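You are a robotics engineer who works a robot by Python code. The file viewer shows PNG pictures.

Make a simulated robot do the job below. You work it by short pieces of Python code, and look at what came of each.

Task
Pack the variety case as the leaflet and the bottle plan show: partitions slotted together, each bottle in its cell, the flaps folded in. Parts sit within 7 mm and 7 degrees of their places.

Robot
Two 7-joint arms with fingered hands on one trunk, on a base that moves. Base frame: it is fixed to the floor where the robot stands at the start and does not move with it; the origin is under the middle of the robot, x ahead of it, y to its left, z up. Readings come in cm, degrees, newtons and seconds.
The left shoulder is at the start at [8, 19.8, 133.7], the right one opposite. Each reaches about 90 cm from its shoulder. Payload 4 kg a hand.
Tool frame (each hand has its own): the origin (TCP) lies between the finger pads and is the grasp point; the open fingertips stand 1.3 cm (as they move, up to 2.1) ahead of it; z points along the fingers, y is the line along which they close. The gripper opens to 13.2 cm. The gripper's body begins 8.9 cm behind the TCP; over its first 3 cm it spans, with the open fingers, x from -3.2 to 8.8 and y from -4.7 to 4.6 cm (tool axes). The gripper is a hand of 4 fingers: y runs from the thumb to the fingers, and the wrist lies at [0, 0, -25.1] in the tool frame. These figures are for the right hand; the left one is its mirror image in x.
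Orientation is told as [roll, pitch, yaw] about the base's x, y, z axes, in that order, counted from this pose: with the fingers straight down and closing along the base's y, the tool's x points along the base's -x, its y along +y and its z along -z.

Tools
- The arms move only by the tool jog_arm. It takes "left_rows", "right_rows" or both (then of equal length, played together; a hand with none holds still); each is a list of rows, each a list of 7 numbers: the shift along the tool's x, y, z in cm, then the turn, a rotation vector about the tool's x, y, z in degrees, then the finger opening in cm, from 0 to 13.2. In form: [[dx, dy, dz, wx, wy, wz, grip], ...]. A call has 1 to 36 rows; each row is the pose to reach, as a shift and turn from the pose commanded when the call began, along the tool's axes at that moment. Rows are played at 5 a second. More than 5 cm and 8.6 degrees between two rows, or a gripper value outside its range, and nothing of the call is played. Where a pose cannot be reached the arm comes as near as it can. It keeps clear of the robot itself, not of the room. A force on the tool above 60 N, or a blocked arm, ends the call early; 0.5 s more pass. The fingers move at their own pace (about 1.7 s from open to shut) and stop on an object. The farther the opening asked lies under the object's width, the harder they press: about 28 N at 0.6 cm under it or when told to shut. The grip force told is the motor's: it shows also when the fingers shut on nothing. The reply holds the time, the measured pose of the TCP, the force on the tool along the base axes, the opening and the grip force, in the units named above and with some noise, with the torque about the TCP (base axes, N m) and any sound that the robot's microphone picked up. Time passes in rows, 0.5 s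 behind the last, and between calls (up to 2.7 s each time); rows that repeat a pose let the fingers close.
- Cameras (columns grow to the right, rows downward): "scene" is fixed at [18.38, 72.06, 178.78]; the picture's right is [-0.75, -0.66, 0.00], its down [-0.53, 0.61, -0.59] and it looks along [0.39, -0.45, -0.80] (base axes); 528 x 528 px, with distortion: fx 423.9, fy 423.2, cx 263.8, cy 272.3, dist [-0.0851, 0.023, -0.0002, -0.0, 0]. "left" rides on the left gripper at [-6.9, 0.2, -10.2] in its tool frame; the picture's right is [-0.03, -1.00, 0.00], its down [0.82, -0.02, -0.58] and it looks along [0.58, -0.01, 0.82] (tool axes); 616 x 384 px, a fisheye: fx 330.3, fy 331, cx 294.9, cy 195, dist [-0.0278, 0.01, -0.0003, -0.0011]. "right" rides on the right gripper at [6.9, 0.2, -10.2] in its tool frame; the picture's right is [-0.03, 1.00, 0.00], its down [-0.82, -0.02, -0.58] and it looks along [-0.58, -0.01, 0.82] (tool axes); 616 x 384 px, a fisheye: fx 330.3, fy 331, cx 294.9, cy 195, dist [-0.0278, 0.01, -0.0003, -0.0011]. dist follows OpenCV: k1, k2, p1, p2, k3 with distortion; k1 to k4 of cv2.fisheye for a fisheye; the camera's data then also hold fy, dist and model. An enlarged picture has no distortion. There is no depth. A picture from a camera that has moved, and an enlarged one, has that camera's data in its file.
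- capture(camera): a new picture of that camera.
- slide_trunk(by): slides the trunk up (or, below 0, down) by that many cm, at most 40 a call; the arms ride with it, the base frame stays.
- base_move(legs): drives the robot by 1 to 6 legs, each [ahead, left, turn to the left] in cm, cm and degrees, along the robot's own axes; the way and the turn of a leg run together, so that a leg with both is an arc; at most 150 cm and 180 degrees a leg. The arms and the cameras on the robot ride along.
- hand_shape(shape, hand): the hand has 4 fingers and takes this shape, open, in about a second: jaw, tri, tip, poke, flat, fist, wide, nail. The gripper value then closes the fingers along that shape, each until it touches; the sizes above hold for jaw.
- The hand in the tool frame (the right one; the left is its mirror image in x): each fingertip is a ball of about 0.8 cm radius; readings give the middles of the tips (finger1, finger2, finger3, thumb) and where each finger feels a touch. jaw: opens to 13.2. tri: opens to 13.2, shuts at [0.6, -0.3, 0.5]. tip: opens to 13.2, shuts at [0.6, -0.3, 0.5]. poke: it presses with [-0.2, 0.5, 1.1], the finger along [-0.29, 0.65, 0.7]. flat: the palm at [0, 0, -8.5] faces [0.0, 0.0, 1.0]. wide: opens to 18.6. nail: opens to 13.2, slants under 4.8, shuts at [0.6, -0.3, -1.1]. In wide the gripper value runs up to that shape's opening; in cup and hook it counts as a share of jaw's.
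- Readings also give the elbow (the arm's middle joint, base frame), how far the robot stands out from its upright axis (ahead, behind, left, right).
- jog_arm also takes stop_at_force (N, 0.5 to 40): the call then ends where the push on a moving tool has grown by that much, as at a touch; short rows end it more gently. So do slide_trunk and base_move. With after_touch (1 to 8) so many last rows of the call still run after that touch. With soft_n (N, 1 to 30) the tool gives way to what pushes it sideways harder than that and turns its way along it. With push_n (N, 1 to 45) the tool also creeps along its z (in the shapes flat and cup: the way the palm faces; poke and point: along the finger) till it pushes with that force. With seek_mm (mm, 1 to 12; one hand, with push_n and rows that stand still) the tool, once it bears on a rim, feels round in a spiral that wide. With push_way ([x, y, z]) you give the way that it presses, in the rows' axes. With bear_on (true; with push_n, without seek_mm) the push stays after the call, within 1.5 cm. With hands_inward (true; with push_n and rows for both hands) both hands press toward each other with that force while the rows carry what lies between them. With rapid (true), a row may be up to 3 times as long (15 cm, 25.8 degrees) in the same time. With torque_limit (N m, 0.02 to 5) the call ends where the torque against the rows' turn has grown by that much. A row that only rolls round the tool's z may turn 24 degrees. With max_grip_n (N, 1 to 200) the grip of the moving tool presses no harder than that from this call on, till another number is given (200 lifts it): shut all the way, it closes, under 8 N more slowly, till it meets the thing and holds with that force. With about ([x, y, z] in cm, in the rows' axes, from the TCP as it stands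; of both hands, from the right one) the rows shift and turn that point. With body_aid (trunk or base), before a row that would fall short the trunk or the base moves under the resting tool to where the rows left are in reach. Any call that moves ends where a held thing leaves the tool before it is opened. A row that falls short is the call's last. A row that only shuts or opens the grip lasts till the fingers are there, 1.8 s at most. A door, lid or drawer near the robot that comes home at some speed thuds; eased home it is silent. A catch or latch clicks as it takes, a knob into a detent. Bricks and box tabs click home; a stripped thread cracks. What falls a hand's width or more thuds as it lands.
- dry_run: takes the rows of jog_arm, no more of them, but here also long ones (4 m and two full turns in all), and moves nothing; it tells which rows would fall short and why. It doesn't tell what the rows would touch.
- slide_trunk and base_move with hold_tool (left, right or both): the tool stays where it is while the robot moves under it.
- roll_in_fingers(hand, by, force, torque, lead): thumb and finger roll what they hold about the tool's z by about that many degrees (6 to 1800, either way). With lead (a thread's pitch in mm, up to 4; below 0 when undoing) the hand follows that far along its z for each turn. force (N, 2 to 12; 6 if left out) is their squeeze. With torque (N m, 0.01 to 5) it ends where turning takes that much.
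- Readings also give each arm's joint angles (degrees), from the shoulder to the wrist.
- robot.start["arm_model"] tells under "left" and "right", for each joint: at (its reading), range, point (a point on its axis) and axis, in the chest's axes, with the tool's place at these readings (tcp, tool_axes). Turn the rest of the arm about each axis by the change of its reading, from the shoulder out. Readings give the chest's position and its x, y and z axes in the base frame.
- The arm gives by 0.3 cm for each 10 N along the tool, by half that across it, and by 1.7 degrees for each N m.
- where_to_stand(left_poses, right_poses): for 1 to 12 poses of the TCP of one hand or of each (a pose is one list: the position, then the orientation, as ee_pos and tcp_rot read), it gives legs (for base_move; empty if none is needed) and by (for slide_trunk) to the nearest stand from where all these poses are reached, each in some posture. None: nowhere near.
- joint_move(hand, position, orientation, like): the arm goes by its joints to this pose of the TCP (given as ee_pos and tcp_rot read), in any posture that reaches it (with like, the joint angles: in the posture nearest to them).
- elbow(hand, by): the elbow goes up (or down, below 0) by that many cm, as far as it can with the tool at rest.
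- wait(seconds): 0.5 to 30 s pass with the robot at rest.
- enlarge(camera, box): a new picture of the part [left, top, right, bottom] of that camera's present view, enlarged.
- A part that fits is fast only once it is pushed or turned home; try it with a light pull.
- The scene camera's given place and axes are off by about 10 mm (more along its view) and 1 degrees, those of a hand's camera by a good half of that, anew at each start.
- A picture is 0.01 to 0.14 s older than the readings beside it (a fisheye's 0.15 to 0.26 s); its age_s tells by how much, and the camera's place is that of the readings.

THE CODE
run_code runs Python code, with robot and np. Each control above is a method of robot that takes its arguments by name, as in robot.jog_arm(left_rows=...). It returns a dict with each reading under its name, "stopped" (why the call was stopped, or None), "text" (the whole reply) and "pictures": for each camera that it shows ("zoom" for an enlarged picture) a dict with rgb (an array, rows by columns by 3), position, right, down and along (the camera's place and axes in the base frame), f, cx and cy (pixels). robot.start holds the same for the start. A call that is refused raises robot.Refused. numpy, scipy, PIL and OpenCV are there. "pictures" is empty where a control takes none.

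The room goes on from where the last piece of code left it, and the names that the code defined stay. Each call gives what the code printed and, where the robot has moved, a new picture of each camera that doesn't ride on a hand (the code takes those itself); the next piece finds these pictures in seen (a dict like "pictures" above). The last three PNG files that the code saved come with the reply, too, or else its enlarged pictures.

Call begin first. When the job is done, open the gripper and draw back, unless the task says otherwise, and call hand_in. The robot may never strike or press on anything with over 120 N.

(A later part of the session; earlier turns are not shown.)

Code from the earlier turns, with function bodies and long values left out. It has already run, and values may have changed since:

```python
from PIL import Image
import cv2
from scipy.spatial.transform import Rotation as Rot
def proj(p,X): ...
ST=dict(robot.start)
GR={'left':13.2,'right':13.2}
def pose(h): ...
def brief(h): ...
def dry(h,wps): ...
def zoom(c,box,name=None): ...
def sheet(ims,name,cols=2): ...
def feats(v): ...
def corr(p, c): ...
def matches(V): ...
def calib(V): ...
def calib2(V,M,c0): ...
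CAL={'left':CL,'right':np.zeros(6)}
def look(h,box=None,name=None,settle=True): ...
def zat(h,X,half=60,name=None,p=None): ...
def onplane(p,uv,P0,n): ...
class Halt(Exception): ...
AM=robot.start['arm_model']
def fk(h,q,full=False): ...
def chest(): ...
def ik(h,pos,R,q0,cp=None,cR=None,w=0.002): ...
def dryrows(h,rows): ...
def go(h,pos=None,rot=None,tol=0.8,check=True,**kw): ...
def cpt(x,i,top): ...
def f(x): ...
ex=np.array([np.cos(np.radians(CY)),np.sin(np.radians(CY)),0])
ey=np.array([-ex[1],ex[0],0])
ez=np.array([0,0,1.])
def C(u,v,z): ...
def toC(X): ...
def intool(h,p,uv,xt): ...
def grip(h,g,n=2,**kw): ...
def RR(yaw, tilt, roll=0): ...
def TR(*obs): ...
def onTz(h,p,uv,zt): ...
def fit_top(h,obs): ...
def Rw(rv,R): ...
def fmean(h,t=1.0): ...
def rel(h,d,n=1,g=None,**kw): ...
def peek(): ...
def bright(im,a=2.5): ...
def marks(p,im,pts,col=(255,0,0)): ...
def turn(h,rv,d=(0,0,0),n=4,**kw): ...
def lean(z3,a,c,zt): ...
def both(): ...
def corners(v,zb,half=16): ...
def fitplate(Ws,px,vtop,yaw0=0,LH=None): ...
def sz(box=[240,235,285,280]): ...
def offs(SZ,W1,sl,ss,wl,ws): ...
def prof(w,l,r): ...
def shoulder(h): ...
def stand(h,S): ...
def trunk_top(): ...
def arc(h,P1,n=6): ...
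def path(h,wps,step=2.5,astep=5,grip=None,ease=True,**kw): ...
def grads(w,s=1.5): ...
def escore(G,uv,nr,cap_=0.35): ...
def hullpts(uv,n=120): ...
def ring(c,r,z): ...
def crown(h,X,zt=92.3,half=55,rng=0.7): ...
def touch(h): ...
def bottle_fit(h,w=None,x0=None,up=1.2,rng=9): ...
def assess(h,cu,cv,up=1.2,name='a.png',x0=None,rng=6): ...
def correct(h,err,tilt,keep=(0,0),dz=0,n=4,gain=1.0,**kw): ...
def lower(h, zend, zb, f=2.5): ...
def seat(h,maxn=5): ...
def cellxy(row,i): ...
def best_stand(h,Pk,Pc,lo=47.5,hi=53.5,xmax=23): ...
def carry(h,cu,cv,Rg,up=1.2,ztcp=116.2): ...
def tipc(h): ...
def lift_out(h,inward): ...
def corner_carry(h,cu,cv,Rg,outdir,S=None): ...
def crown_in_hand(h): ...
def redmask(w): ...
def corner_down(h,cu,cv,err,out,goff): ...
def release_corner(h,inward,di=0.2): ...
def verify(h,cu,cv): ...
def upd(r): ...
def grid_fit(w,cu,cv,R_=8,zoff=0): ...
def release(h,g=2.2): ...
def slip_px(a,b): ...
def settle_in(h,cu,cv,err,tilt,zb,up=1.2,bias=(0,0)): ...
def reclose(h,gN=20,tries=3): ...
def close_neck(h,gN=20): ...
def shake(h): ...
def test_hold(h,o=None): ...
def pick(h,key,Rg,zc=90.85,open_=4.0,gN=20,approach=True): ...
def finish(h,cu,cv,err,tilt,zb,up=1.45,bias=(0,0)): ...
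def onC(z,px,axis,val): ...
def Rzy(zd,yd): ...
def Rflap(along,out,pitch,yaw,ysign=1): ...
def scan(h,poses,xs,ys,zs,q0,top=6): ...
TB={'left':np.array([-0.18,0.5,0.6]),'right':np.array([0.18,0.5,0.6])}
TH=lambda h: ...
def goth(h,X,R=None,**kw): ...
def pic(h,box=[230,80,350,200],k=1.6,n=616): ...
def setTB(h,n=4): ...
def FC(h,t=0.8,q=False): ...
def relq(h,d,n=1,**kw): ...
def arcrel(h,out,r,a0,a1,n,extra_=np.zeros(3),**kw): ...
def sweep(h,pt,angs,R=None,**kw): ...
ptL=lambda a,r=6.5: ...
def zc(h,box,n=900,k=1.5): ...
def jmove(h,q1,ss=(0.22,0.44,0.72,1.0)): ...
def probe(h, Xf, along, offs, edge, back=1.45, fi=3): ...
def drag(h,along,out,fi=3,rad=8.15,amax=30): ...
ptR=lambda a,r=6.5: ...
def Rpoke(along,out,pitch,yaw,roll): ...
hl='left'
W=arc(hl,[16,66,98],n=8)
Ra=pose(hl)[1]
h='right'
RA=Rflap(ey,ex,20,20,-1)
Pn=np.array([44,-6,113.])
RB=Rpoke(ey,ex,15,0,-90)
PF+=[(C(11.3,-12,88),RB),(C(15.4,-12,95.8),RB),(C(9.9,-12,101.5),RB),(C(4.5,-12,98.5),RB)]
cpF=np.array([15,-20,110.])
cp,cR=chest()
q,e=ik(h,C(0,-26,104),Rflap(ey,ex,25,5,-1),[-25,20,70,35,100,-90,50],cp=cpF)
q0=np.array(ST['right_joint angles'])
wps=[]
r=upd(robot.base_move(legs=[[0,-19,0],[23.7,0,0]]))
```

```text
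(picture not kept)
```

```python
r=upd(robot.slide_trunk(by=-8)); print(r['stopped'],ST['chest position'])
FI={'left':3,'right':0}
def setTB(h,n=4):
    T=[]
    for i in range(n): upd(robot.wait(seconds=0.5)); T.append(ST[h+'_fingertips'][FI[h]])
    TB[h]=np.mean(T,0); print('tip',TB[h])
def FC(h,t=0.8,q=False):
    r=upd(robot.wait(seconds=t)); F=np.array(ST[h+'_ft_force']); Fc=np.array([F@ex,F@ey,F[2]]); P,R=pose(h)
    T=P+R@np.array(ST[h+'_fingertips'][FI[h]]); tc=r.get(h+'_touch') or [None]*4
    s=' '.join('f%d %s tool %s'%(i+1,toC(P+R@np.array(x)),np.array(x)) for i,x in enumerate(tc) if x is not None)
    if not q: print('F',Fc.round(1),'tip',toC(T),s)
    return Fc,toC(T),[None if x is None else toC(P+R@np.array(x)) for x in tc]
def arm(h):
    cp,cR=chest(); P=fk(h,np.array(ST[h+'_joint angles']),True)[2]; print('joints at',(P@cR.T+cp)[2:].round(0).tolist())
setTB(h)
goth(h,C(5,-18,92),Rflap(ey,ex,20,12,-1),step=2,astep=4); brief(h); arm(h)
goth(h,C(8.5,-16,87.8),RA,step=1,astep=2,stop_at_force=4); brief(h); arm(h); FC(h)
p=look(h); z2=zoom('scene',[220,110,400,290])
sheet([cv2.resize(bright(p['rgb'],1.3),(1027,640)),np.pad(cv2.resize(z2['rgb'],(640,640)),((0,0),(0,387),(0,0)))],'a.png',1)
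```

```text
None [15.23, -20.07, 110.69]
tip [ 1.84  2.96 -1.12]
right pos [65.72  2.04 89.9 ] rot [  0.1  69.9 -81.3] F [-0.6 -0.9 -0.8] M [ 0.03  0.   -0.01] w 4.25 g 0.0 J [-22, 8, 69, 32, 98, -102, 54] stop None t 1829.7
joints at [[25.0, -39.0, 92.0], [41.0, -32.0, 92.0], [51.0, -29.0, 92.0], [69.0, -21.0, 99.0], [68.0, -15.0, 96.0]]
right pos [69.37  3.34 85.65] rot [ -0.3  70.3 -73.4] F [ 1.4  0.  -0.1] M [ 0.    0.   -0.02] w 4.25 g 0.0 J [-21, 32, 46, 18, 104, -107, 41] stop None t 1832.4
joints at [[31.0, -36.0, 95.0], [47.0, -30.0, 95.0], [57.0, -27.0, 92.0], [76.0, -19.0, 94.0], [74.0, -13.0, 92.0]]
F [ 0.3 -0.9  0.6] tip [  8.51 -15.99  87.78]
at 1834 s; pictures: scene, a.png
```

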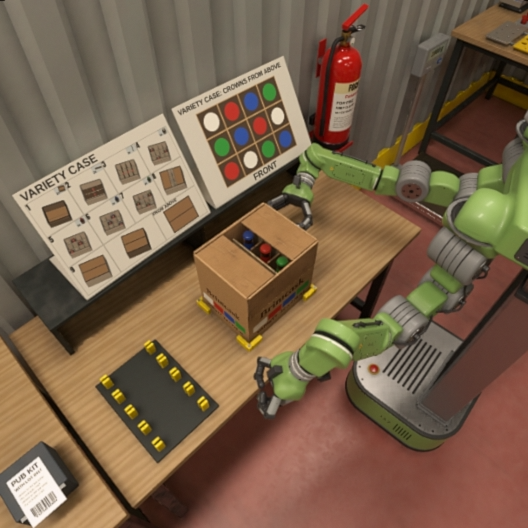

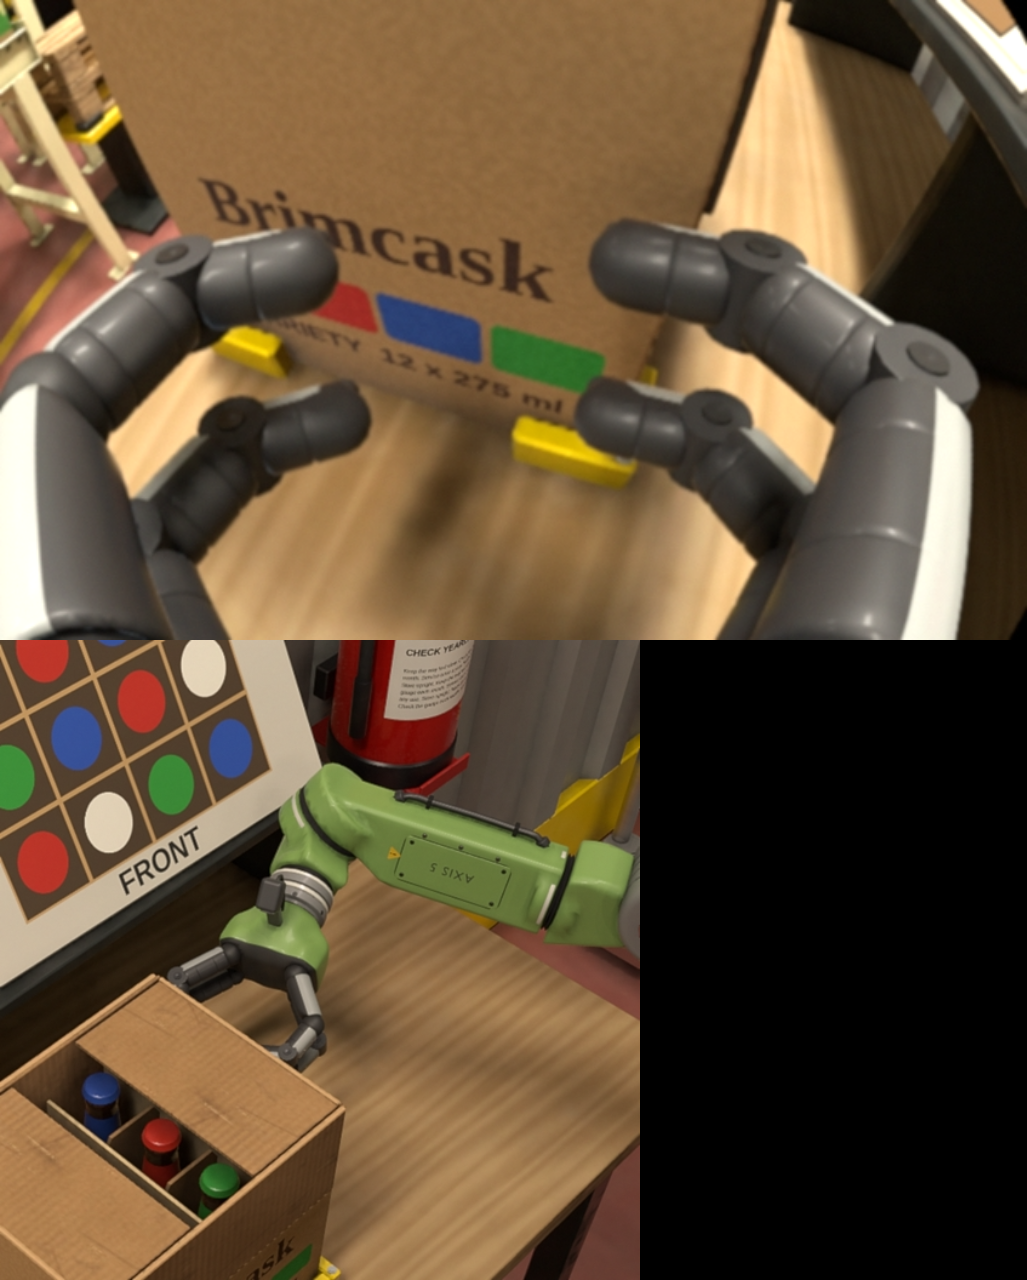

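```python
def axes(h,q=None):
    m=AM[h]; q=np.array(ST[h+'_joint angles']) if q is None else q; R=np.eye(3); A=[]
    for i in range(7):
        a=np.array(m['axis'][i]); a=a/np.linalg.norm(a); A.append(R@a); R=R@Rot.from_rotvec(a*np.radians(q[i]-m['at'][i])).as_matrix()
    return np.array(A)
cp,cR=chest(); Pj=fk(h,np.array(ST[h+'_joint angles']),True)[2]@cR.T+cp; A=axes(h)@cR.T; print(A[4:],Pj[5])
z2=zoom('scene',[270,120,370,220]); z2=corr(z2,CAL['scene']) if 'scene' in CAL else z2
im=cv2.resize(z2['rgb'],(1056,1056))
for k,col in [(4,(255,0,0)),(5,(255,0,255)),(6,(0,0,255))]:
    for t in range(-12,13,2):
        cv2.circle(im,tuple((proj(z2,Pj[5]+A[k]*t)*2).round().astype(int).tolist()),5 if t>0 else 3,col,-1)
Image.fromarray(im).save('a.png'); print(z2['f']*2/np.linalg.norm(Pj[5]-z2['position']),'px/cm')
```

```text
[[ 0.93  0.36  0.1 ]
 [ 0.47  0.4  -0.79]
 [-0.27  0.9  -0.34]] [ 75.77 -19.2   94.29]
31.871616561814903 px/cm
at 1834 s; pictures: a.png
```

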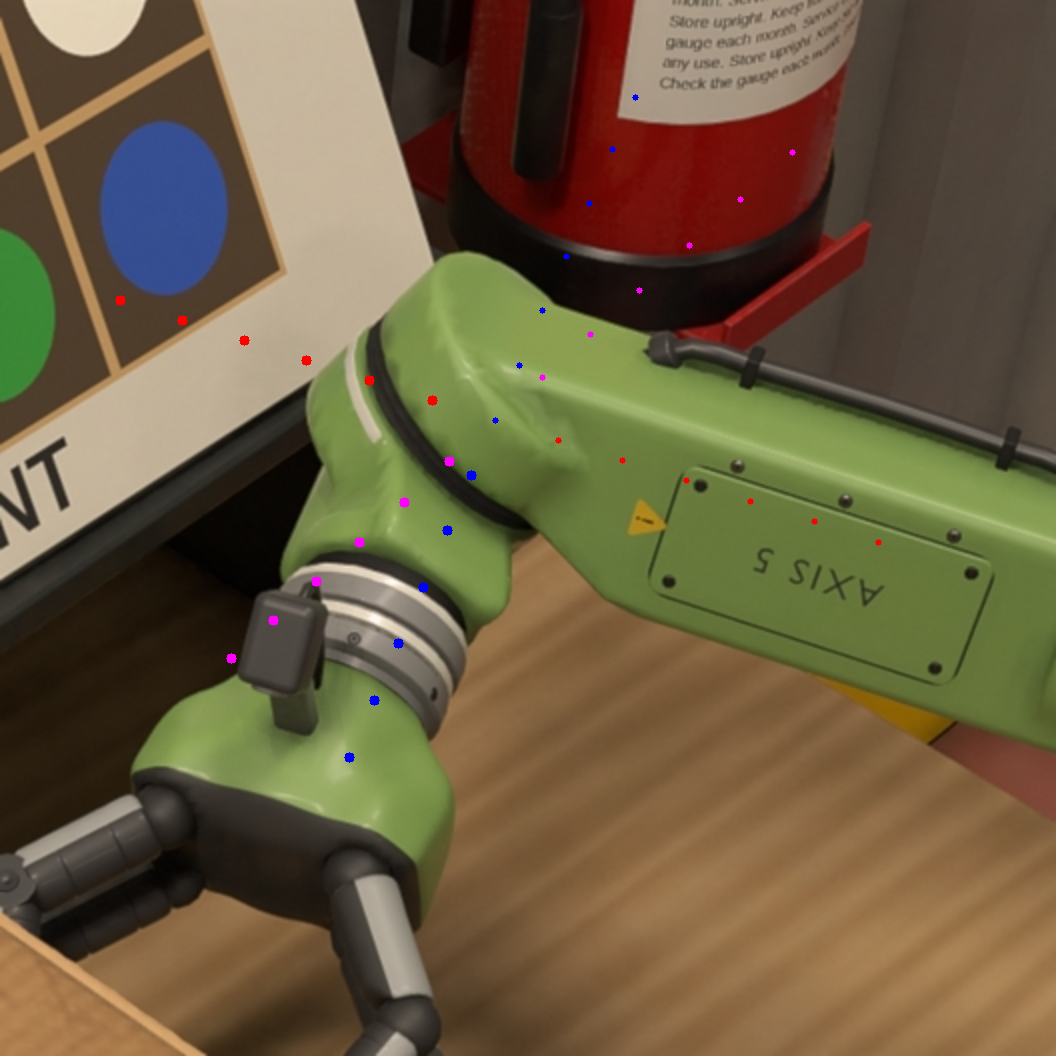

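```python
RA=Rflap(ey,ex,28,18,-1)
goth(h,C(10.0,-14.2,87.8),RA,step=0.7,astep=2,stop_at_force=4); brief(h); arm(h); FC(h)
_pic=pic
def pic(h,box=None,k=1.6,n=616):
    if box is None: box=[320,80,440,200] if FI[h]==0 else [230,80,350,200]
    return _pic(h,box,k,n)
probe(h,lambda s,o:C(o,s,87.8),ey,(10.15,10.27,10.38,10.49,10.6),-12.4,fi=0)
```

```text
right pos [70.98  4.92 85.58] rot [ -0.1  62.  -75.4] F [-1.  -0.5  0.6] M [0.   0.   0.02] w 4.25 g 0.0 J [-23, 38, 44, 17, 94, -104, 44] stop None t 1835.1
joints at [[32.0, -35.0, 96.0], [48.0, -29.0, 97.0], [57.0, -25.0, 95.0], [76.0, -16.0, 98.0], [75.0, -10.0, 94.0]]
F [ 0.1  0.9 -0.4] tip [  9.93 -14.16  87.76] 
10.15 True
F [-0.7 -1.4  0.1] tip [ 10.22 -13.74  87.83] f1 [  9.91 -12.84  87.87] tool [ 2.32  2.95 -0.3 ]
F [ 0.8 -2.   0.6] tip [ 10.23 -13.76  87.83] f1 [  9.9  -12.9   87.84] tool [ 2.28  2.91 -0.31]
10.27 True
F [ 0.4 -3.  -0.5] tip [ 10.19 -13.7   87.72] f1 [  9.83 -12.77  87.74] tool [ 2.32  2.9  -0.25]
F [ 0.3 -2.3 -0.9] tip [ 10.19 -13.7   87.72] f1 [  9.86 -12.84  87.74] tool [ 2.28  2.91 -0.32]
10.38 True
F [-0.1 -0.3  0.1] tip [ 10.45 -13.79  87.98] f1 [  9.9  -13.    87.92] tool [ 2.23  2.67 -0.26]
F [ 0.2 -0.2  1. ] tip [ 10.45 -13.78  87.98] f1 [  9.87 -12.92  87.99] tool [ 2.33  2.67 -0.22]
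10.49 True
F [ 0.8  0.2 -1.3] tip [ 10.59 -13.26  87.75] f1 [  9.96 -12.47  87.81] tool [ 2.34  2.59 -0.29]
F [ 1.3 -0.2  1.6] tip [ 10.59 -13.26  87.75] f1 [ 10.08 -12.48  87.68] tool [ 2.21  2.71 -0.27]
at 1852 s; pictures: scene, a.png
```

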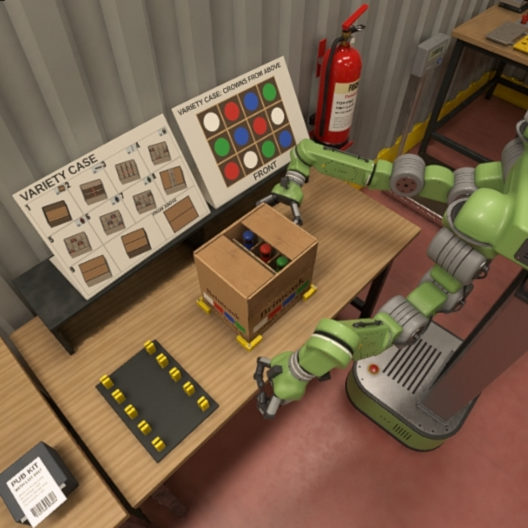

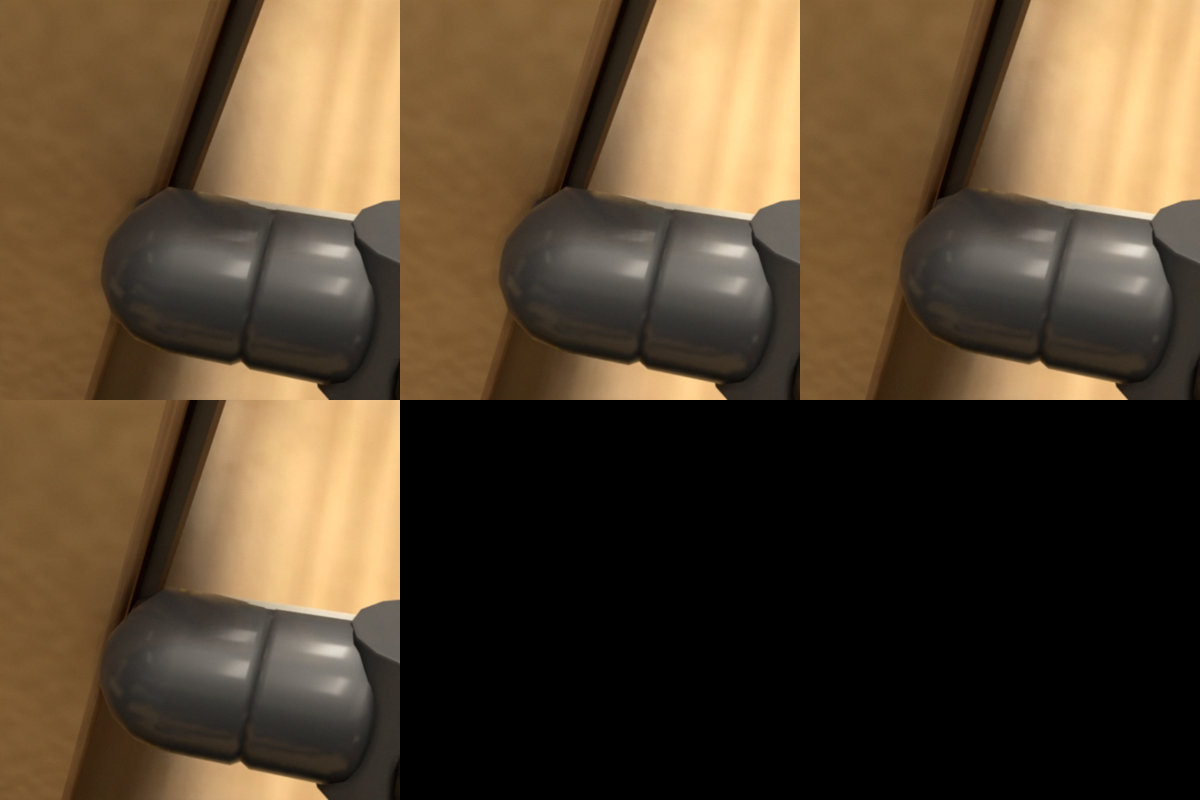

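```python
def drag(h,along,out,fi=3,rad=8.15,stages=((4,13),(13,22)),box=[170,20,410,260]):
    ims=[]
    F,T,tc=FC(h,0.6); ac=np.array([along@ex,along@ey,0])
    for k in range(4):
        if F@ac<-3.5: break
        relq(h,along*0.1,3); F,T,tc=FC(h,0.8)
    for k in range(3):
        relq(h,out*0.2+along*0.02,5); F,T,tc=FC(h,0.7)
        if tc[fi] is None: break
    ims.append(pic(h,n=400))
    if tc[fi] is not None:
        for a0,a1 in stages:
            r=arcrel(h,out,rad,a0,a1,10,extra_=along*0.02,stop_at_force=8); F,T,tc=FC(h,0.8); ims.append(pic(h,box,n=400))
            if tc[fi] is None or r['stopped']: break
    relq(h,-along*0.9,6); FC(h,0.6); ims.append(pic(h,box,n=400))
    sheet(ims,'a.png',4)
drag(h,ey,ex,fi=0,box=[260,0,500,240]); arm(h)
```

```text
F [-0.8 -0.5 -0.4] tip [ 10.57 -13.27  87.74] f1 [ 10.29 -12.37  87.81] tool [ 2.35  2.96 -0.3 ]
F [ 1.5 -2.7 -0.2] tip [ 10.57 -13.25  87.83] f1 [ 10.06 -12.35  87.87] tool [ 2.33  2.83 -0.26]
F [ 0.8 -3.3  0. ] tip [ 10.59 -13.24  87.83] f1 [ 10.08 -12.41  87.85] tool [ 2.28  2.8  -0.3 ]
F [ 1.2 -6.4 -1.1] tip [ 10.46 -13.27  87.7 ] f1 [ 10.04 -12.45  87.79] tool [ 2.32  2.78 -0.29]
F [ 0.8 -6.8 -0.2] tip [ 10.98 -13.2   87.67] f1 [ 10.69 -12.45  87.78] tool [ 2.28  3.04 -0.46]
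F [ 1.7 -5.9 -0.1] tip [ 10.99 -13.2   87.67] f1 [ 10.64 -12.36  87.78] tool [ 2.34  2.88 -0.31]
F [-0.7 -5.   1.2] tip [ 11.41 -13.24  87.76] f1 [ 10.92 -12.4   87.84] tool [ 2.32  2.88 -0.29]
F [-0.2 -6.   1.8] tip [ 12.43 -13.23  87.88] f1 [ 12.01 -12.36  87.97] tool [ 2.32  2.86 -0.3 ]
F [-0.4 -5.5  1.1] tip [ 13.85 -13.07  88.31] f1 [ 13.43 -12.28  88.32] tool [ 2.21  2.83 -0.33]
F [-0.   0.1  0.3] tip [ 13.62 -13.71  88.23] 
joints at [[36.0, -34.0, 99.0], [52.0, -28.0, 99.0], [61.0, -24.0, 97.0], [80.0, -16.0, 98.0], [78.0, -10.0, 95.0]]
at 1872 s; pictures: scene, a.png
```

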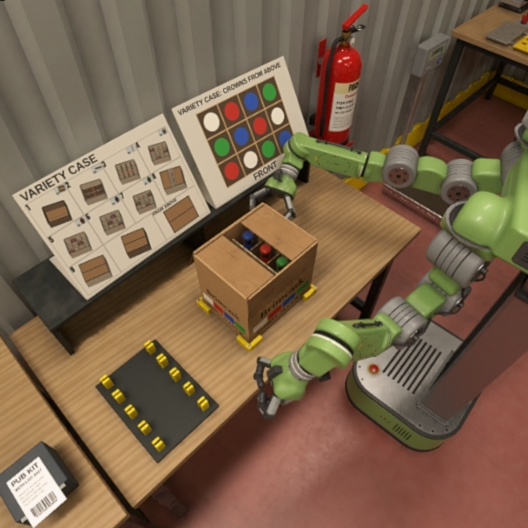

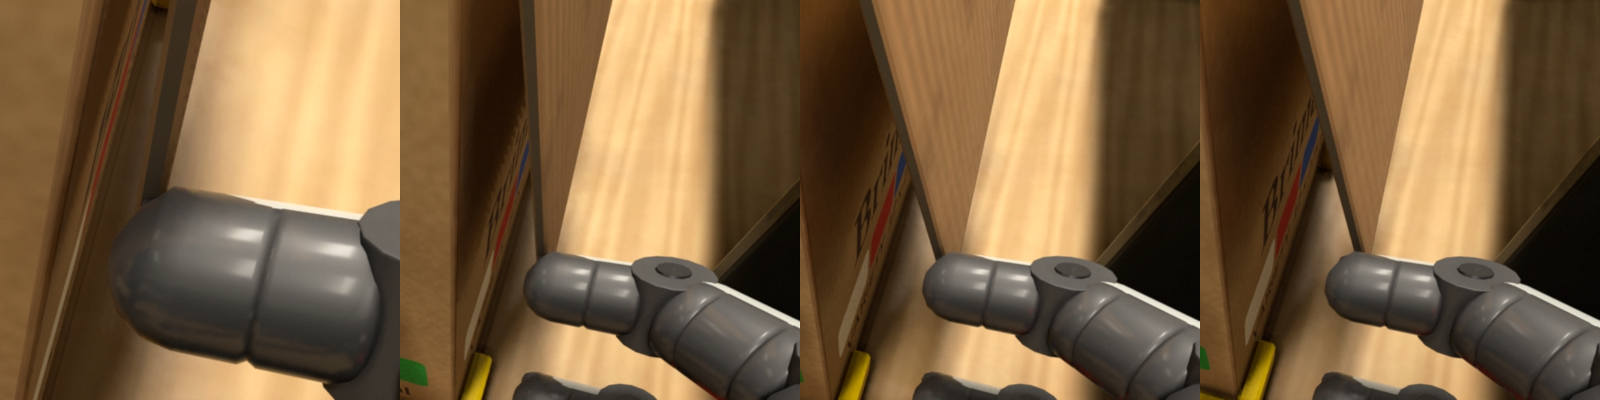

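```python
goth(h,C(11,-16,89.5),step=1.2,stop_at_force=5)
go(h,C(3,-21,93),Rflap(ey,ex,20,0,-1),step=2,astep=4,q=True); brief(h)
upd(robot.hand_shape(shape='poke',hand='right')); GR[h]=0.5; FI[h]=3
RB=Rpoke(ey,ex,10,0,-90)
go(h,C(5,-19,92),RB,step=2,astep=6,q=True); brief(h); arm(h); setTB(h)
goth(h,C(11.7,-14.5,88),RB,step=1,stop_at_force=5); brief(h); arm(h); FC(h)
p=look(h); z2=zoom('scene',[220,110,400,290])
sheet([cv2.resize(bright(p['rgb'],1.3),(1027,640)),np.pad(cv2.resize(z2['rgb'],(640,640)),((0,0),(0,387),(0,0)))],'a.png',1)
```

```text
right pos [66.38 -1.   92.82] rot [  0.6  70.1 -93. ] F [-0.2 -0.9 -0.1] M [ 0.01  0.   -0.04] w 4.31 g 0.1 J [-20, -5, 79, 43, 90, -96, 63] stop None t 1875.3
right pos [68.81  1.01 92.11] rot [80.   0.2 -3.3] F [ 0.2 -0.3  0.4] M [ 0.03 -0.03  0.  ] w 0.0 g 0.1 J [-20, 6, 54, 57, 96, -88, -33] stop None t 1880.5
joints at [[25.0, -39.0, 92.0], [40.0, -34.0, 86.0], [50.0, -30.0, 87.0], [67.0, -24.0, 97.0], [67.0, -17.0, 95.0]]
tip [-0.04 -0.06  0.68]
right pos [75.55  4.55 88.19] rot [79.9 -0.3 -3.3] F [0.3 0.7 0.6] M [0.   0.02 0.01] w 0.0 g 0.0 J [-21, 26, 38, 40, 97, -82, -48] stop None t 1886.4
joints at [[30.0, -37.0, 93.0], [45.0, -31.0, 89.0], [55.0, -27.0, 88.0], [74.0, -20.0, 93.0], [74.0, -13.0, 91.0]]
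F [ 0.3 -0.6 -0.3] tip [ 11.69 -14.37  88.03]
at 1888 s; pictures: scene, a.png
```

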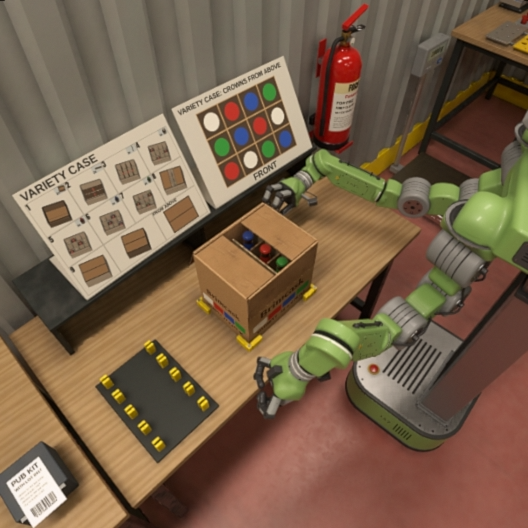

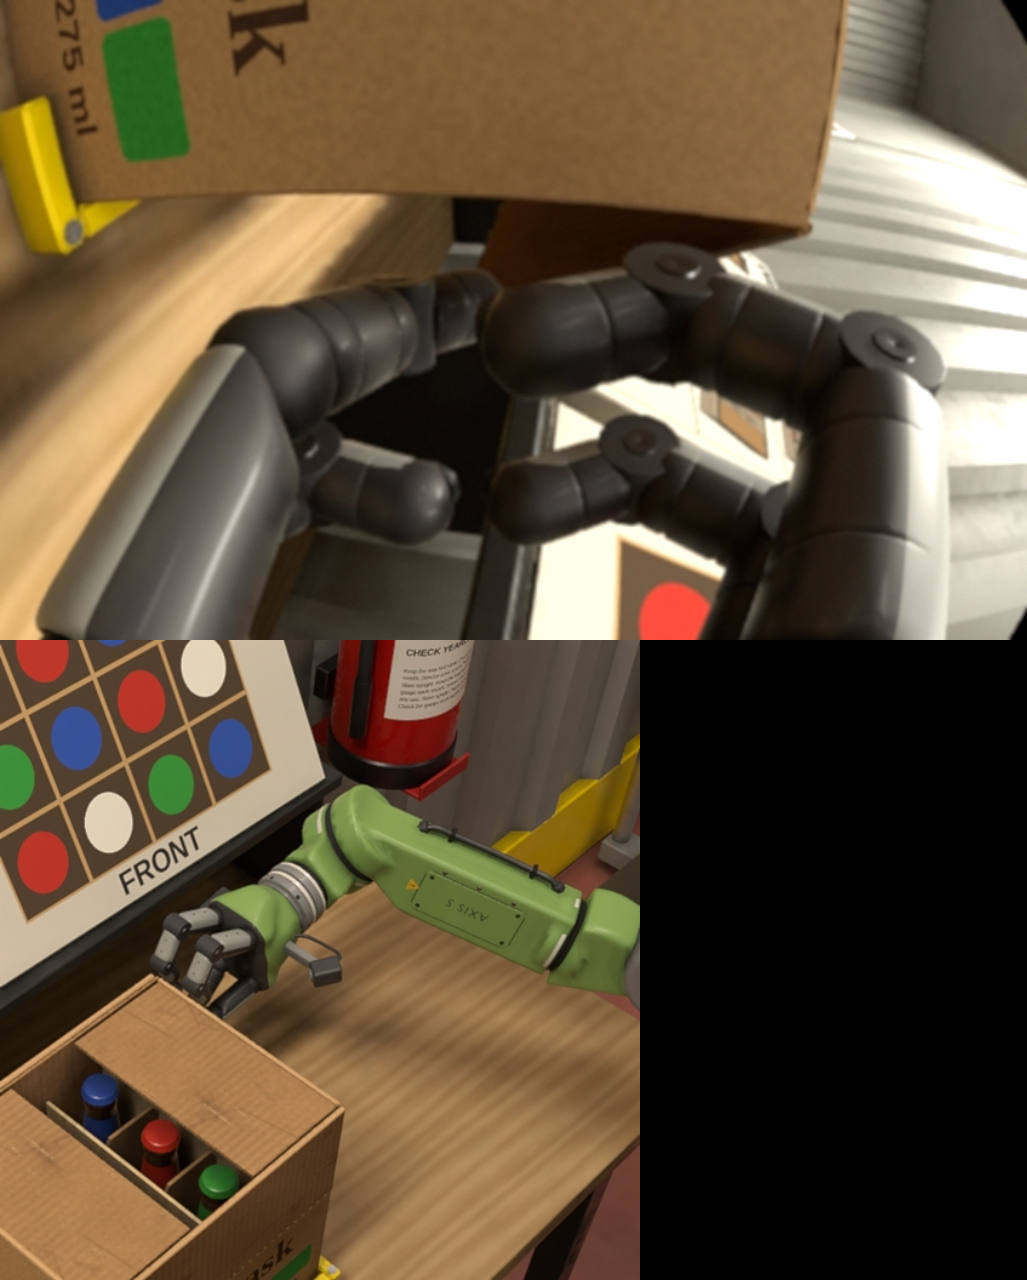

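```python
r=goth(h,C(11.7,-11.4,88),step=0.25,stop_at_force=3); FC(h)
HU,HZ2=9.92,95.9
ptF=lambda a,r=6.0: C(HU+r*np.sin(np.radians(a)),-11.4,HZ2-r*np.cos(np.radians(a)))
goth(h,ptF(22),step=0.4,stop_at_force=4); FC(h); i1=pic(h,[150,0,450,300],n=500)
r=sweep(h,ptF,np.linspace(26,90,15),stop_at_force=4); FC(h); arm(h); i2=pic(h,[150,0,450,300],n=500)
z=zoom('scene',[190,150,340,300]); 
sheet([i1,i2,cv2.resize(z['rgb'],(500,500))],'a.png',3)
```

```text
F [-0.3 -0.7  0.5] tip [ 11.67 -11.42  87.89] 
F [-0.9 -0.7  0.3] tip [ 12.13 -11.59  90.42] f4 [ 12.68 -11.65  90.83] tool [-0.57  0.41  0.38]
F [ 0.  -0.4  0.8] tip [ 15.94 -11.58  95.92] 
joints at [[34.0, -35.0, 96.0], [50.0, -29.0, 96.0], [60.0, -25.0, 95.0], [78.0, -17.0, 101.0], [79.0, -10.0, 99.0]]
at 1898 s; pictures: scene, a.png
```

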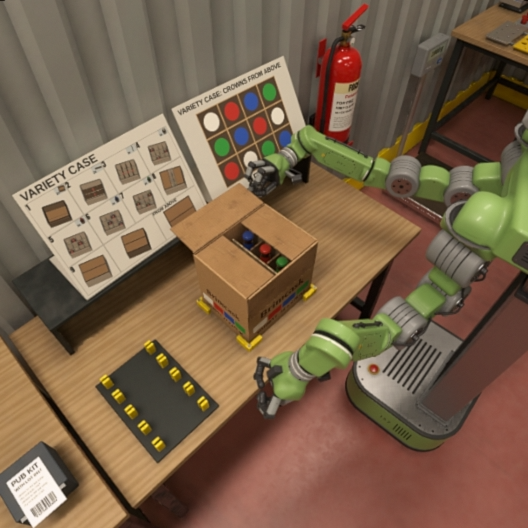

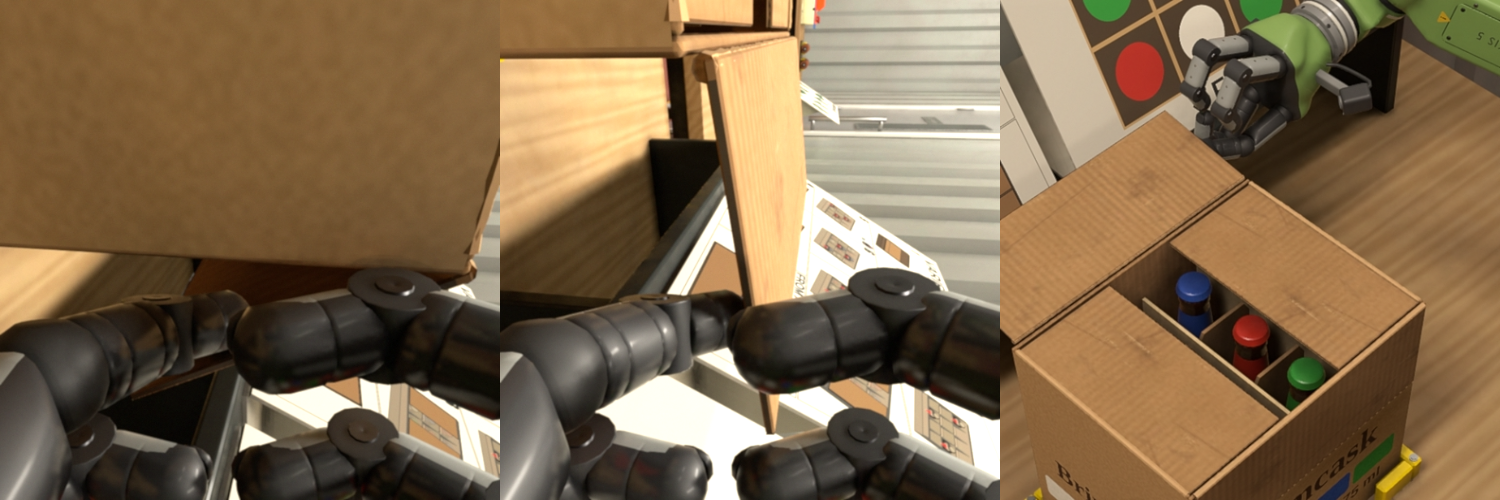

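```python
r=sweep(h,ptF,np.linspace(96,180,15),stop_at_force=4); FC(h); i1=pic(h,[150,0,450,300],n=500); assert not r['stopped']
r=sweep(h,ptF,np.linspace(185,235,11),stop_at_force=4); FC(h); brief(h); i2=pic(h,[150,0,450,300],n=500)
z=zoom('scene',[190,160,340,310]); 
sheet([i1,i2,cv2.resize(z['rgb'],(500,500))],'a.png',3)
RC=Rpoke(ey,ex,55,-10,-60)
print(dry(h,[(C(4.5,-11,102),None),(C(3,-7,101),RC),(C(3,-7,97),RC)]))
```

```text
F [ 0.5 -0.1  0.5] tip [  9.74 -11.52 102.08] f4 [  8.79 -12.22 101.14] tool [ 1.09 -0.99 -0.05]
F [0.2 0.1 0.7] tip [  5.01 -11.56  99.52] 
right pos [69.02  7.86 99.63] rot [79.9 -0.2 -3.3] F [0.2 0.1 0.7] M [ 0.05  0.01 -0.01] w 0.0 g 0.1 J [-27, 18, 54, 50, 88, -84, -27] stop None t 1907.1
every row is in reach
right fingertips at the last pose, as now bent (base frame): [[66.3, 12.9, 100.8], [69.0, 10.8, 99.7], [67.6, 9.5, 98.6], [67.4, 13.4, 96.5]]
at 1907 s; pictures: scene, a.png
```

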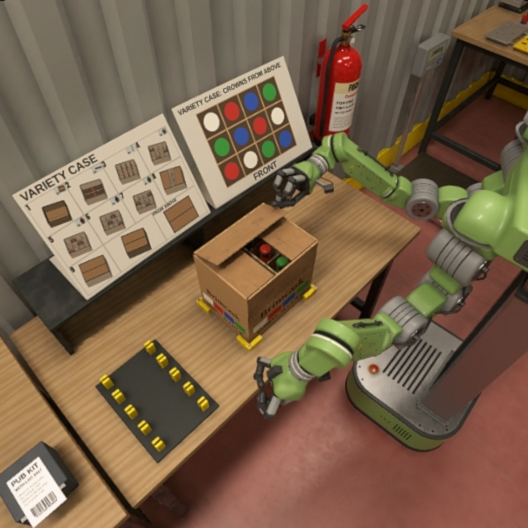

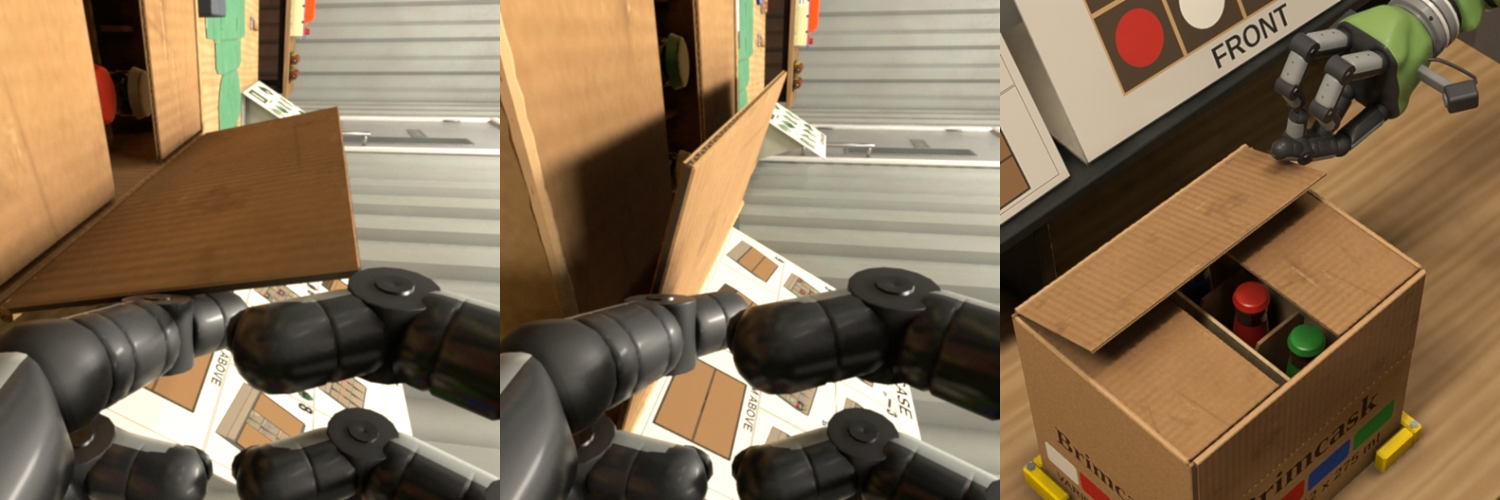

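```python
RC=Rpoke(ey,ex,55,-10,-20)
goth(h,C(4.5,-11.4,102),step=1); goth(h,C(2.5,-8,101.5),RC,step=1,astep=5); brief(h)
r=relq(h,-ez*4.0,14,stop_at_force=2); print(r['stopped']); FC(h)
if not r['stopped']: r=relq(h,-ez*1.0,18,stop_at_force=2); print(r['stopped']); FC(h,1)
relq(h,ez*5,5); FC(h,1)
path(h,[(C(0,-22,105),None)],step=3)
z=zoom('scene',[180,190,330,340]); Image.fromarray(cv2.resize(z['rgb'],(800,800))).save('a.png')
```

```text
right pos [ 66.78  11.74 102.25] rot [ 13.4  32.3 -79.4] F [-0.4 -0.3 -0.6] M [ 0.01  0.   -0.04] w 0.0 g 0.2 J [-43, 54, 57, 14, 57, -116, 82] stop None t 1912.2
None
F [0.2 0.1 0.4] tip [ 2.39 -7.93 97.86] 
stopped in row 18 (right hand): the force on the tool changed by as much as was asked; the commanded pose now lies on the row's line, as far along as the tool got
F [-1.5 -1.6  1.5] tip [ 2.49 -7.96 96.86] f4 [ 2.72 -8.2  95.89] tool [-0.81 -0.02  1.24]
F [-0.2 -0.1  0.4] tip [  2.41  -8.   101.96]
at 1925 s; pictures: scene, a.png
```

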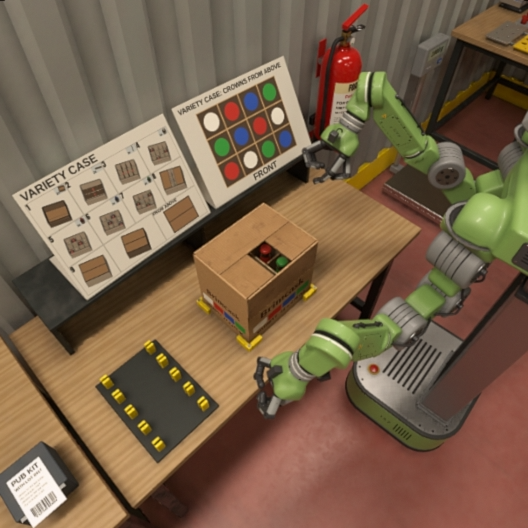

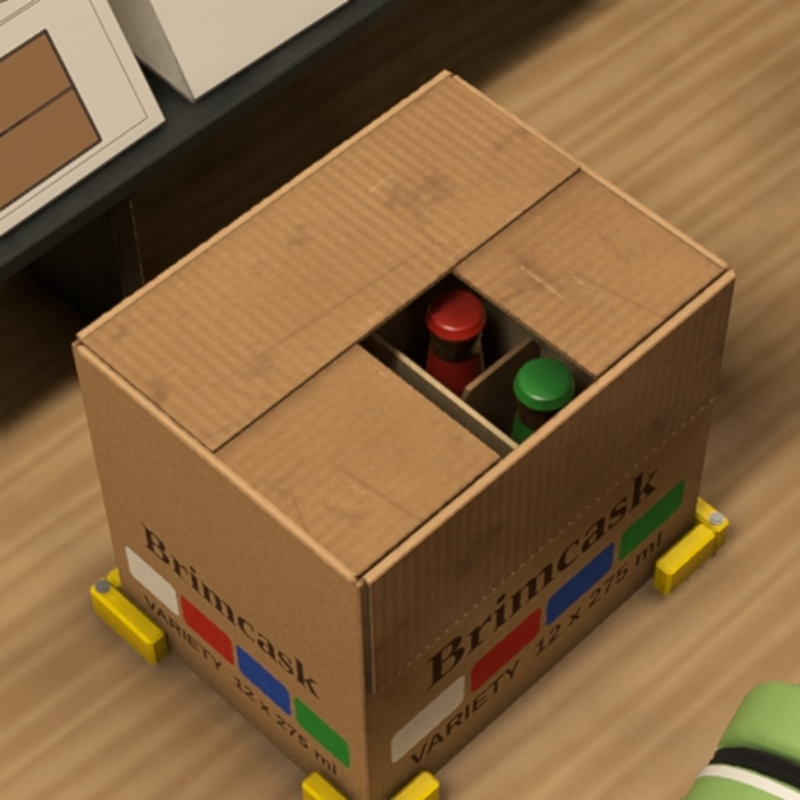

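```python
RN2=Rflap(ey,-ex,10,36); RN3=Rflap(ey,-ex,15,3); RN4=Rflap(ey,-ex,50,3)
PN=[(C(-12,-20,100),RN3),(C(-10.7,-13.8,87.7),RN2),(C(-14.8,-13.8,88.7),RN2),(C(-11.3,-12,88.6),RN3),(C(-16.4,-12,96),RN3),(C(-9.9,-12,102.4),RN3),(C(-4,-12,98.7),RN3),(C(-2.5,-8.5,97.5),RN4)]
res=scan('right',PN,[-14,-8,-2],[-20,-10,0,10],[110,118],[-15,0,70,50,80,-90,50],8)
brief('left')
```

```text
7 [ -8.   0. 118.] [ -14.  -31.   25.   16.   71. -113.   35.] [  4.  62.  66.  64. 112. -49.  58.]
7 [ -8.   0. 110.] [ -14.  -31.   23.   16.   68. -117.   50.] [  4.  71.  72.  71. 115. -57.  67.]
5 [ -8.  10. 110.] [  -5.  -33.   33.   19.   85. -131.   49.] [ 15.  62.  72.  73. 128. -72.  70.]
5 [ -8.  10. 118.] [  -5.  -33.   34.   20.   80. -129.   33.] [ 15.  53.  67.  65. 124. -66.  60.]
1 [ -2. -10. 110.] [ -33.  -37.   38.   17.   42. -110.   51.] [ -9.  60.  79.  72. 102. -41.  75.]
-1 [ -2. -10. 118.] [ -33.  -37.   40.   16.   54. -102.   37.] [ -9.  51.  72.  62. 101. -29.  67.]
-7 [ -2.   0. 118.] [ -16.  -45.   52.   24.   75. -116.   36.] [  5.  37.  76.  74. 114. -45.  70.]
-8 [ -2.   0. 110.] [ -16.  -46.   52.   22.   66. -124.   54.] [  5.  47.  83.  82. 117. -54.  79.]
left pos [39.58 47.08 89.88] rot [   0.5   30.1 -131.4] F [ 0.5 -0.5 -0.2] M [0.   0.   0.03] w 0.0 g 0.1 J [78, -9, 93, 50, 67, -137, -60] stop None t 1925.3
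at 1925 s; pictures: none, as the robot has not moved
```

```python
r=upd(robot.base_move(legs=[[-23,0,0],[0,19,0]])); print(r['stopped'],ST['robot x, y, heading'],ST['chest position']); brief(h)
path(h,[(C(-14,-20,103),Rflap(ey,-ex,35,15))],step=3,astep=5); brief(h)
goth(h,C(-12,-17,88),RN2,step=2,astep=4); brief(h); arm(h); setTB(h)
goth(h,C(-10.4,-14.4,87.7),step=0.7,stop_at_force=4); FC(h)
probe(h,lambda s,o:C(-o,s,87.7),ey,(10.2,10.3,10.4,10.5,10.6),-12.4)
```

```text
None [-7.51, -1.34, -0.2] [-7.68, -1.12, 107.86]
right pos [ 40.65  17.3  104.9 ] rot [ 13.5  32.4 -79.2] F [ 0.2 -0.7 -0.8] M [ 0.05 -0.01 -0.01] w 0.0 g 0.1 J [-33, 31, 94, 12, 77, -138, 92] stop None t 1929.0
right pos [ 49.55   1.02 103.02] rot [   0.3   55.2 -108. ] F [ 0.8  0.2 -0.8] M [-0.01  0.    0.01] w 0.0 g 0.0 J [-3, 9, 95, 29, 94, -124, 90] stop None t 1931.1
right pos [51.36  3.42 88.03] rot [   0.9   79.5 -128.5] F [ 0.  -0.8  0.7] M [-0.02 -0.02  0.02] w 0.0 g 0.1 J [-8, -31, 77, 66, 73, -62, 55] stop None t 1933.4
joints at [[-9.0, -22.0, 93.0], [6.0, -20.0, 85.0], [16.0, -18.0, 85.0], [35.0, -16.0, 93.0], [40.0, -10.0, 91.0]]
tip [ 0.06 -0.09  0.55]
F [-0.2 -0.4  0.1] tip [-10.42 -14.43  87.74] 
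10.2 True
F [ 1.5 -1.9 -1.4] tip [-10.13 -13.53  87.58] f4 [ -9.72 -12.69  87.68] tool [ 0.2  -0.16  1.4 ]
F [ 0.7 -3.1 -1.6] tip [-10.07 -13.6   87.61] f4 [ -9.55 -12.74  87.62] tool [ 0.12 -0.08  1.49]
10.3 True
F [-0.4 -2.8  1.2] tip [-10.14 -13.55  87.58] f4 [ -9.53 -12.69  87.51] tool [0.11 0.06 1.53]
F [-0.3 -2.3  0.6] tip [-10.04 -13.5   87.64] f4 [ -9.49 -12.72  87.63] tool [0.2  0.04 1.49]
10.4 True
F [-0.9 -1.3  0.3] tip [-10.39 -13.23  87.69] f4 [ -9.92 -12.35  87.7 ] tool [ 0.2  -0.1   1.39]
F [-0.9 -1.8  1.1] tip [-10.4  -13.23  87.68] f4 [ -9.91 -12.27  87.67] tool [ 0.2  -0.13  1.47]
at 1954 s; pictures: scene, a.png
```

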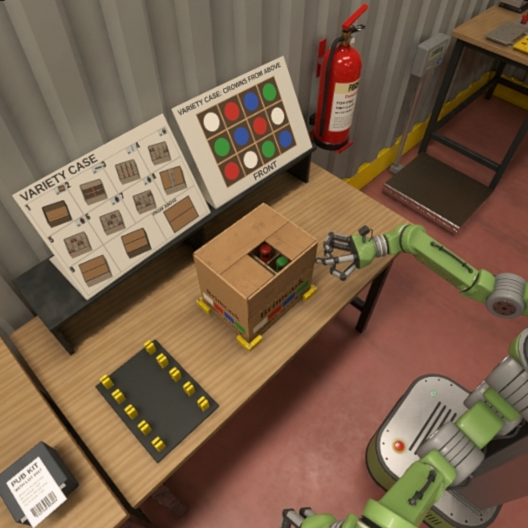

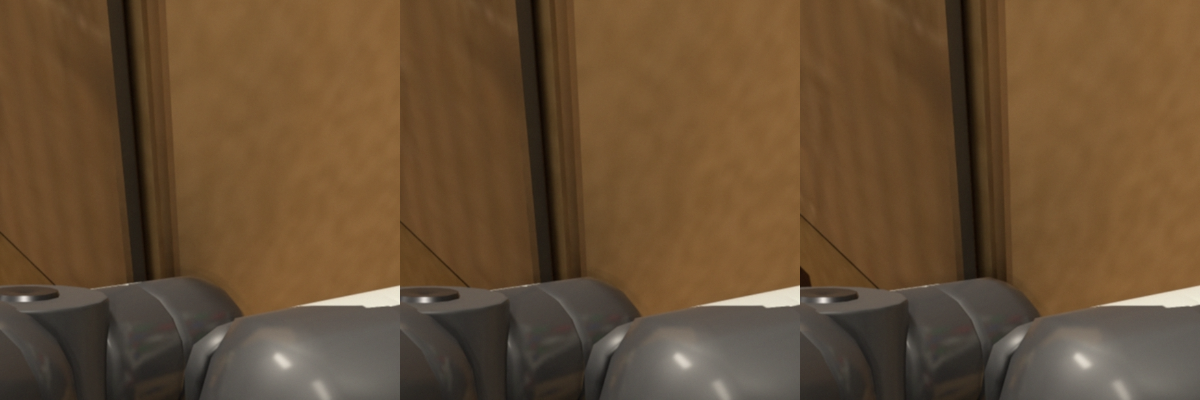

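```python
drag(h,ey,-ex,fi=3,stages=((4,15),(15,26))); brief(h)
```

```text
F [-0.  -1.7  0.1] tip [-10.38 -13.24  87.67] f4 [-10.01 -12.36  87.68] tool [ 0.19 -0.18  1.33]
F [-0.8 -3.6  0.9] tip [-10.28 -13.17  87.7 ] f4 [ -9.89 -12.39  87.78] tool [ 0.27 -0.04  1.35]
F [-0.2 -4.1 -0.3] tip [-10.51 -13.21  87.67] f4 [-10.11 -12.35  87.69] tool [ 0.17 -0.18  1.4 ]
F [ 0.1 -4.   1.6] tip [-10.66 -13.24  87.6 ] f4 [-10.3  -12.42  87.75] tool [ 0.26 -0.17  1.38]
F [ 0.9 -4.5 -0.8] tip [-10.86 -13.14  87.67] f4 [-10.36 -12.34  87.81] tool [ 0.26 -0.19  1.4 ]
F [-0.  -4.6  0.4] tip [-12.29 -13.07  87.83] f4 [-11.79 -12.19  87.9 ] tool [ 0.25 -0.11  1.55]
F [ 0.5 -3.5  0.1] tip [-13.83 -13.12  88.37] f4 [-13.39 -12.33  88.4 ] tool [ 0.16 -0.14  1.4 ]
F [ 0.  -0.1  0.3] tip [-13.78 -13.77  88.3 ] 
right pos [49.81  6.75 88.42] rot [  -1.7   80.  -131.1] F [ 0.  -0.1  0.3] M [-0.02  0.01  0.01] w 0.0 g 0.1 J [-14, -33, 78, 67, 67, -56, 58] stop None t 1970.6
at 1971 s; pictures: scene, a.png
```

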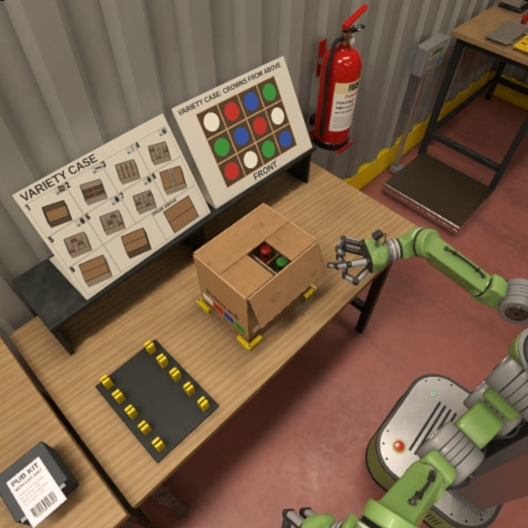

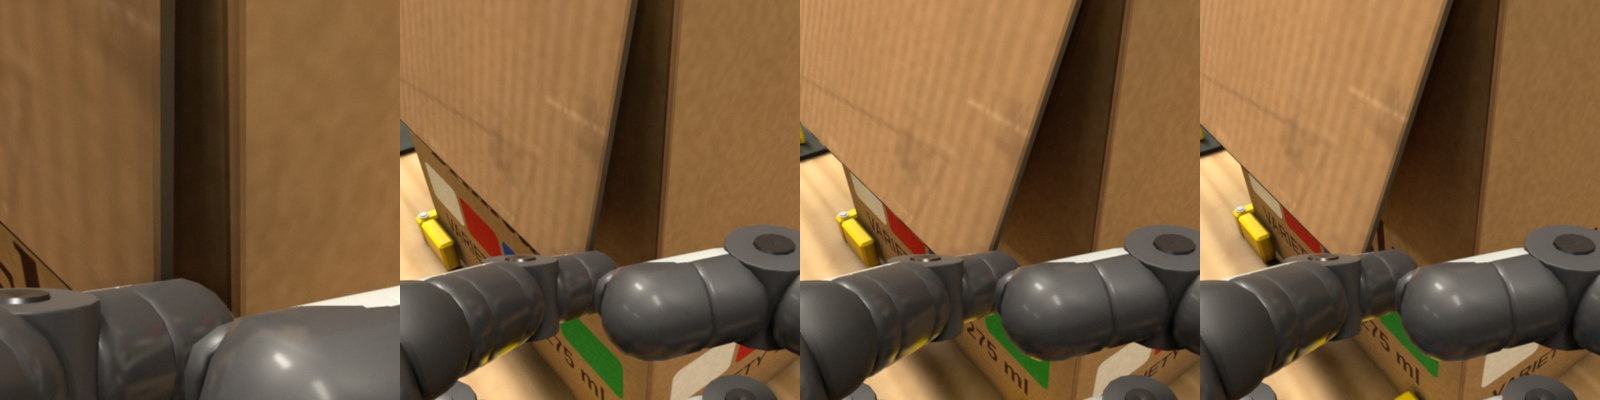

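```python
goth(h,C(-11.4,-14.7,88.2),RN3,step=1,astep=4); brief(h)
r=goth(h,C(-11.2,-11.4,88.2),step=0.25,stop_at_force=3); FC(h)
ptN=lambda a,r=6.5: C(-HU-r*np.sin(np.radians(a)),-11.4,HZ2-r*np.cos(np.radians(a)))
goth(h,ptN(16),step=0.4,stop_at_force=4)
r=sweep(h,ptN,np.linspace(20,90,16),stop_at_force=4); FC(h); i1=pic(h,[150,0,450,300],n=500); assert not r['stopped']
r=sweep(h,ptN,np.linspace(96,180,15),stop_at_force=4); FC(h); i2=pic(h,[150,0,450,300],n=500); assert not r['stopped']
r=sweep(h,ptN,np.linspace(185,243,13),stop_at_force=4); FC(h); brief(h)
z=zoom('scene',[190,190,340,340]); 
sheet([i1,i2,cv2.resize(z['rgb'],(500,500))],'a.png',3)
```

```text
right pos [52.6   5.63 88.51] rot [ -0.3  75.  -96.5] F [-0.1 -0.8  0. ] M [-0.01  0.   -0.01] w 0.0 g 0.1 J [-3, 8, 65, 35, 106, -104, 51] stop None t 1972.9
right joints allow a turn about the tool's z of: [130.0, -230.0]
stops so far: 2
stopped in row 14 (right hand): the force on the tool changed by as much as was asked; the commanded pose now lies on the row's line, as far along as the tool got
right pos [52.76  8.58 88.22] rot [ -0.2  75.  -96.5] F [-0.4 -2.2 -0.1] M [0.04 0.   0.01] w 0.0 g 0.0 J [-6, 9, 63, 34, 102, -100, 50] stop stopped in row 14 (right hand): the force on the tool changed by as much as was asked; the commanded pose now lies on the row's line, as far along as the tool got t 1976.1
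Traceback (most recent call last):
  File "code219", line 2, in <module>
    r=goth(h,C(-11.2,-11.4,88.2),step=0.25,stop_at_force=3); FC(h)
  File "code180", line 6, in goth
    return go(h,np.array(X)-R@TB[h],R,q=True,**kw)
  File "code25", line 11, in go
    brief(h); raise Halt(str(r['stopped']))
              ^^^^^^^^^^^^^^^^^^^^^^^^^^^^^
Halt: stopped in row 14 (right hand): the force on the tool changed by as much as was asked; the commanded pose now lies on the row's line, as far along as the tool got
at 1976 s; pictures: scene
```

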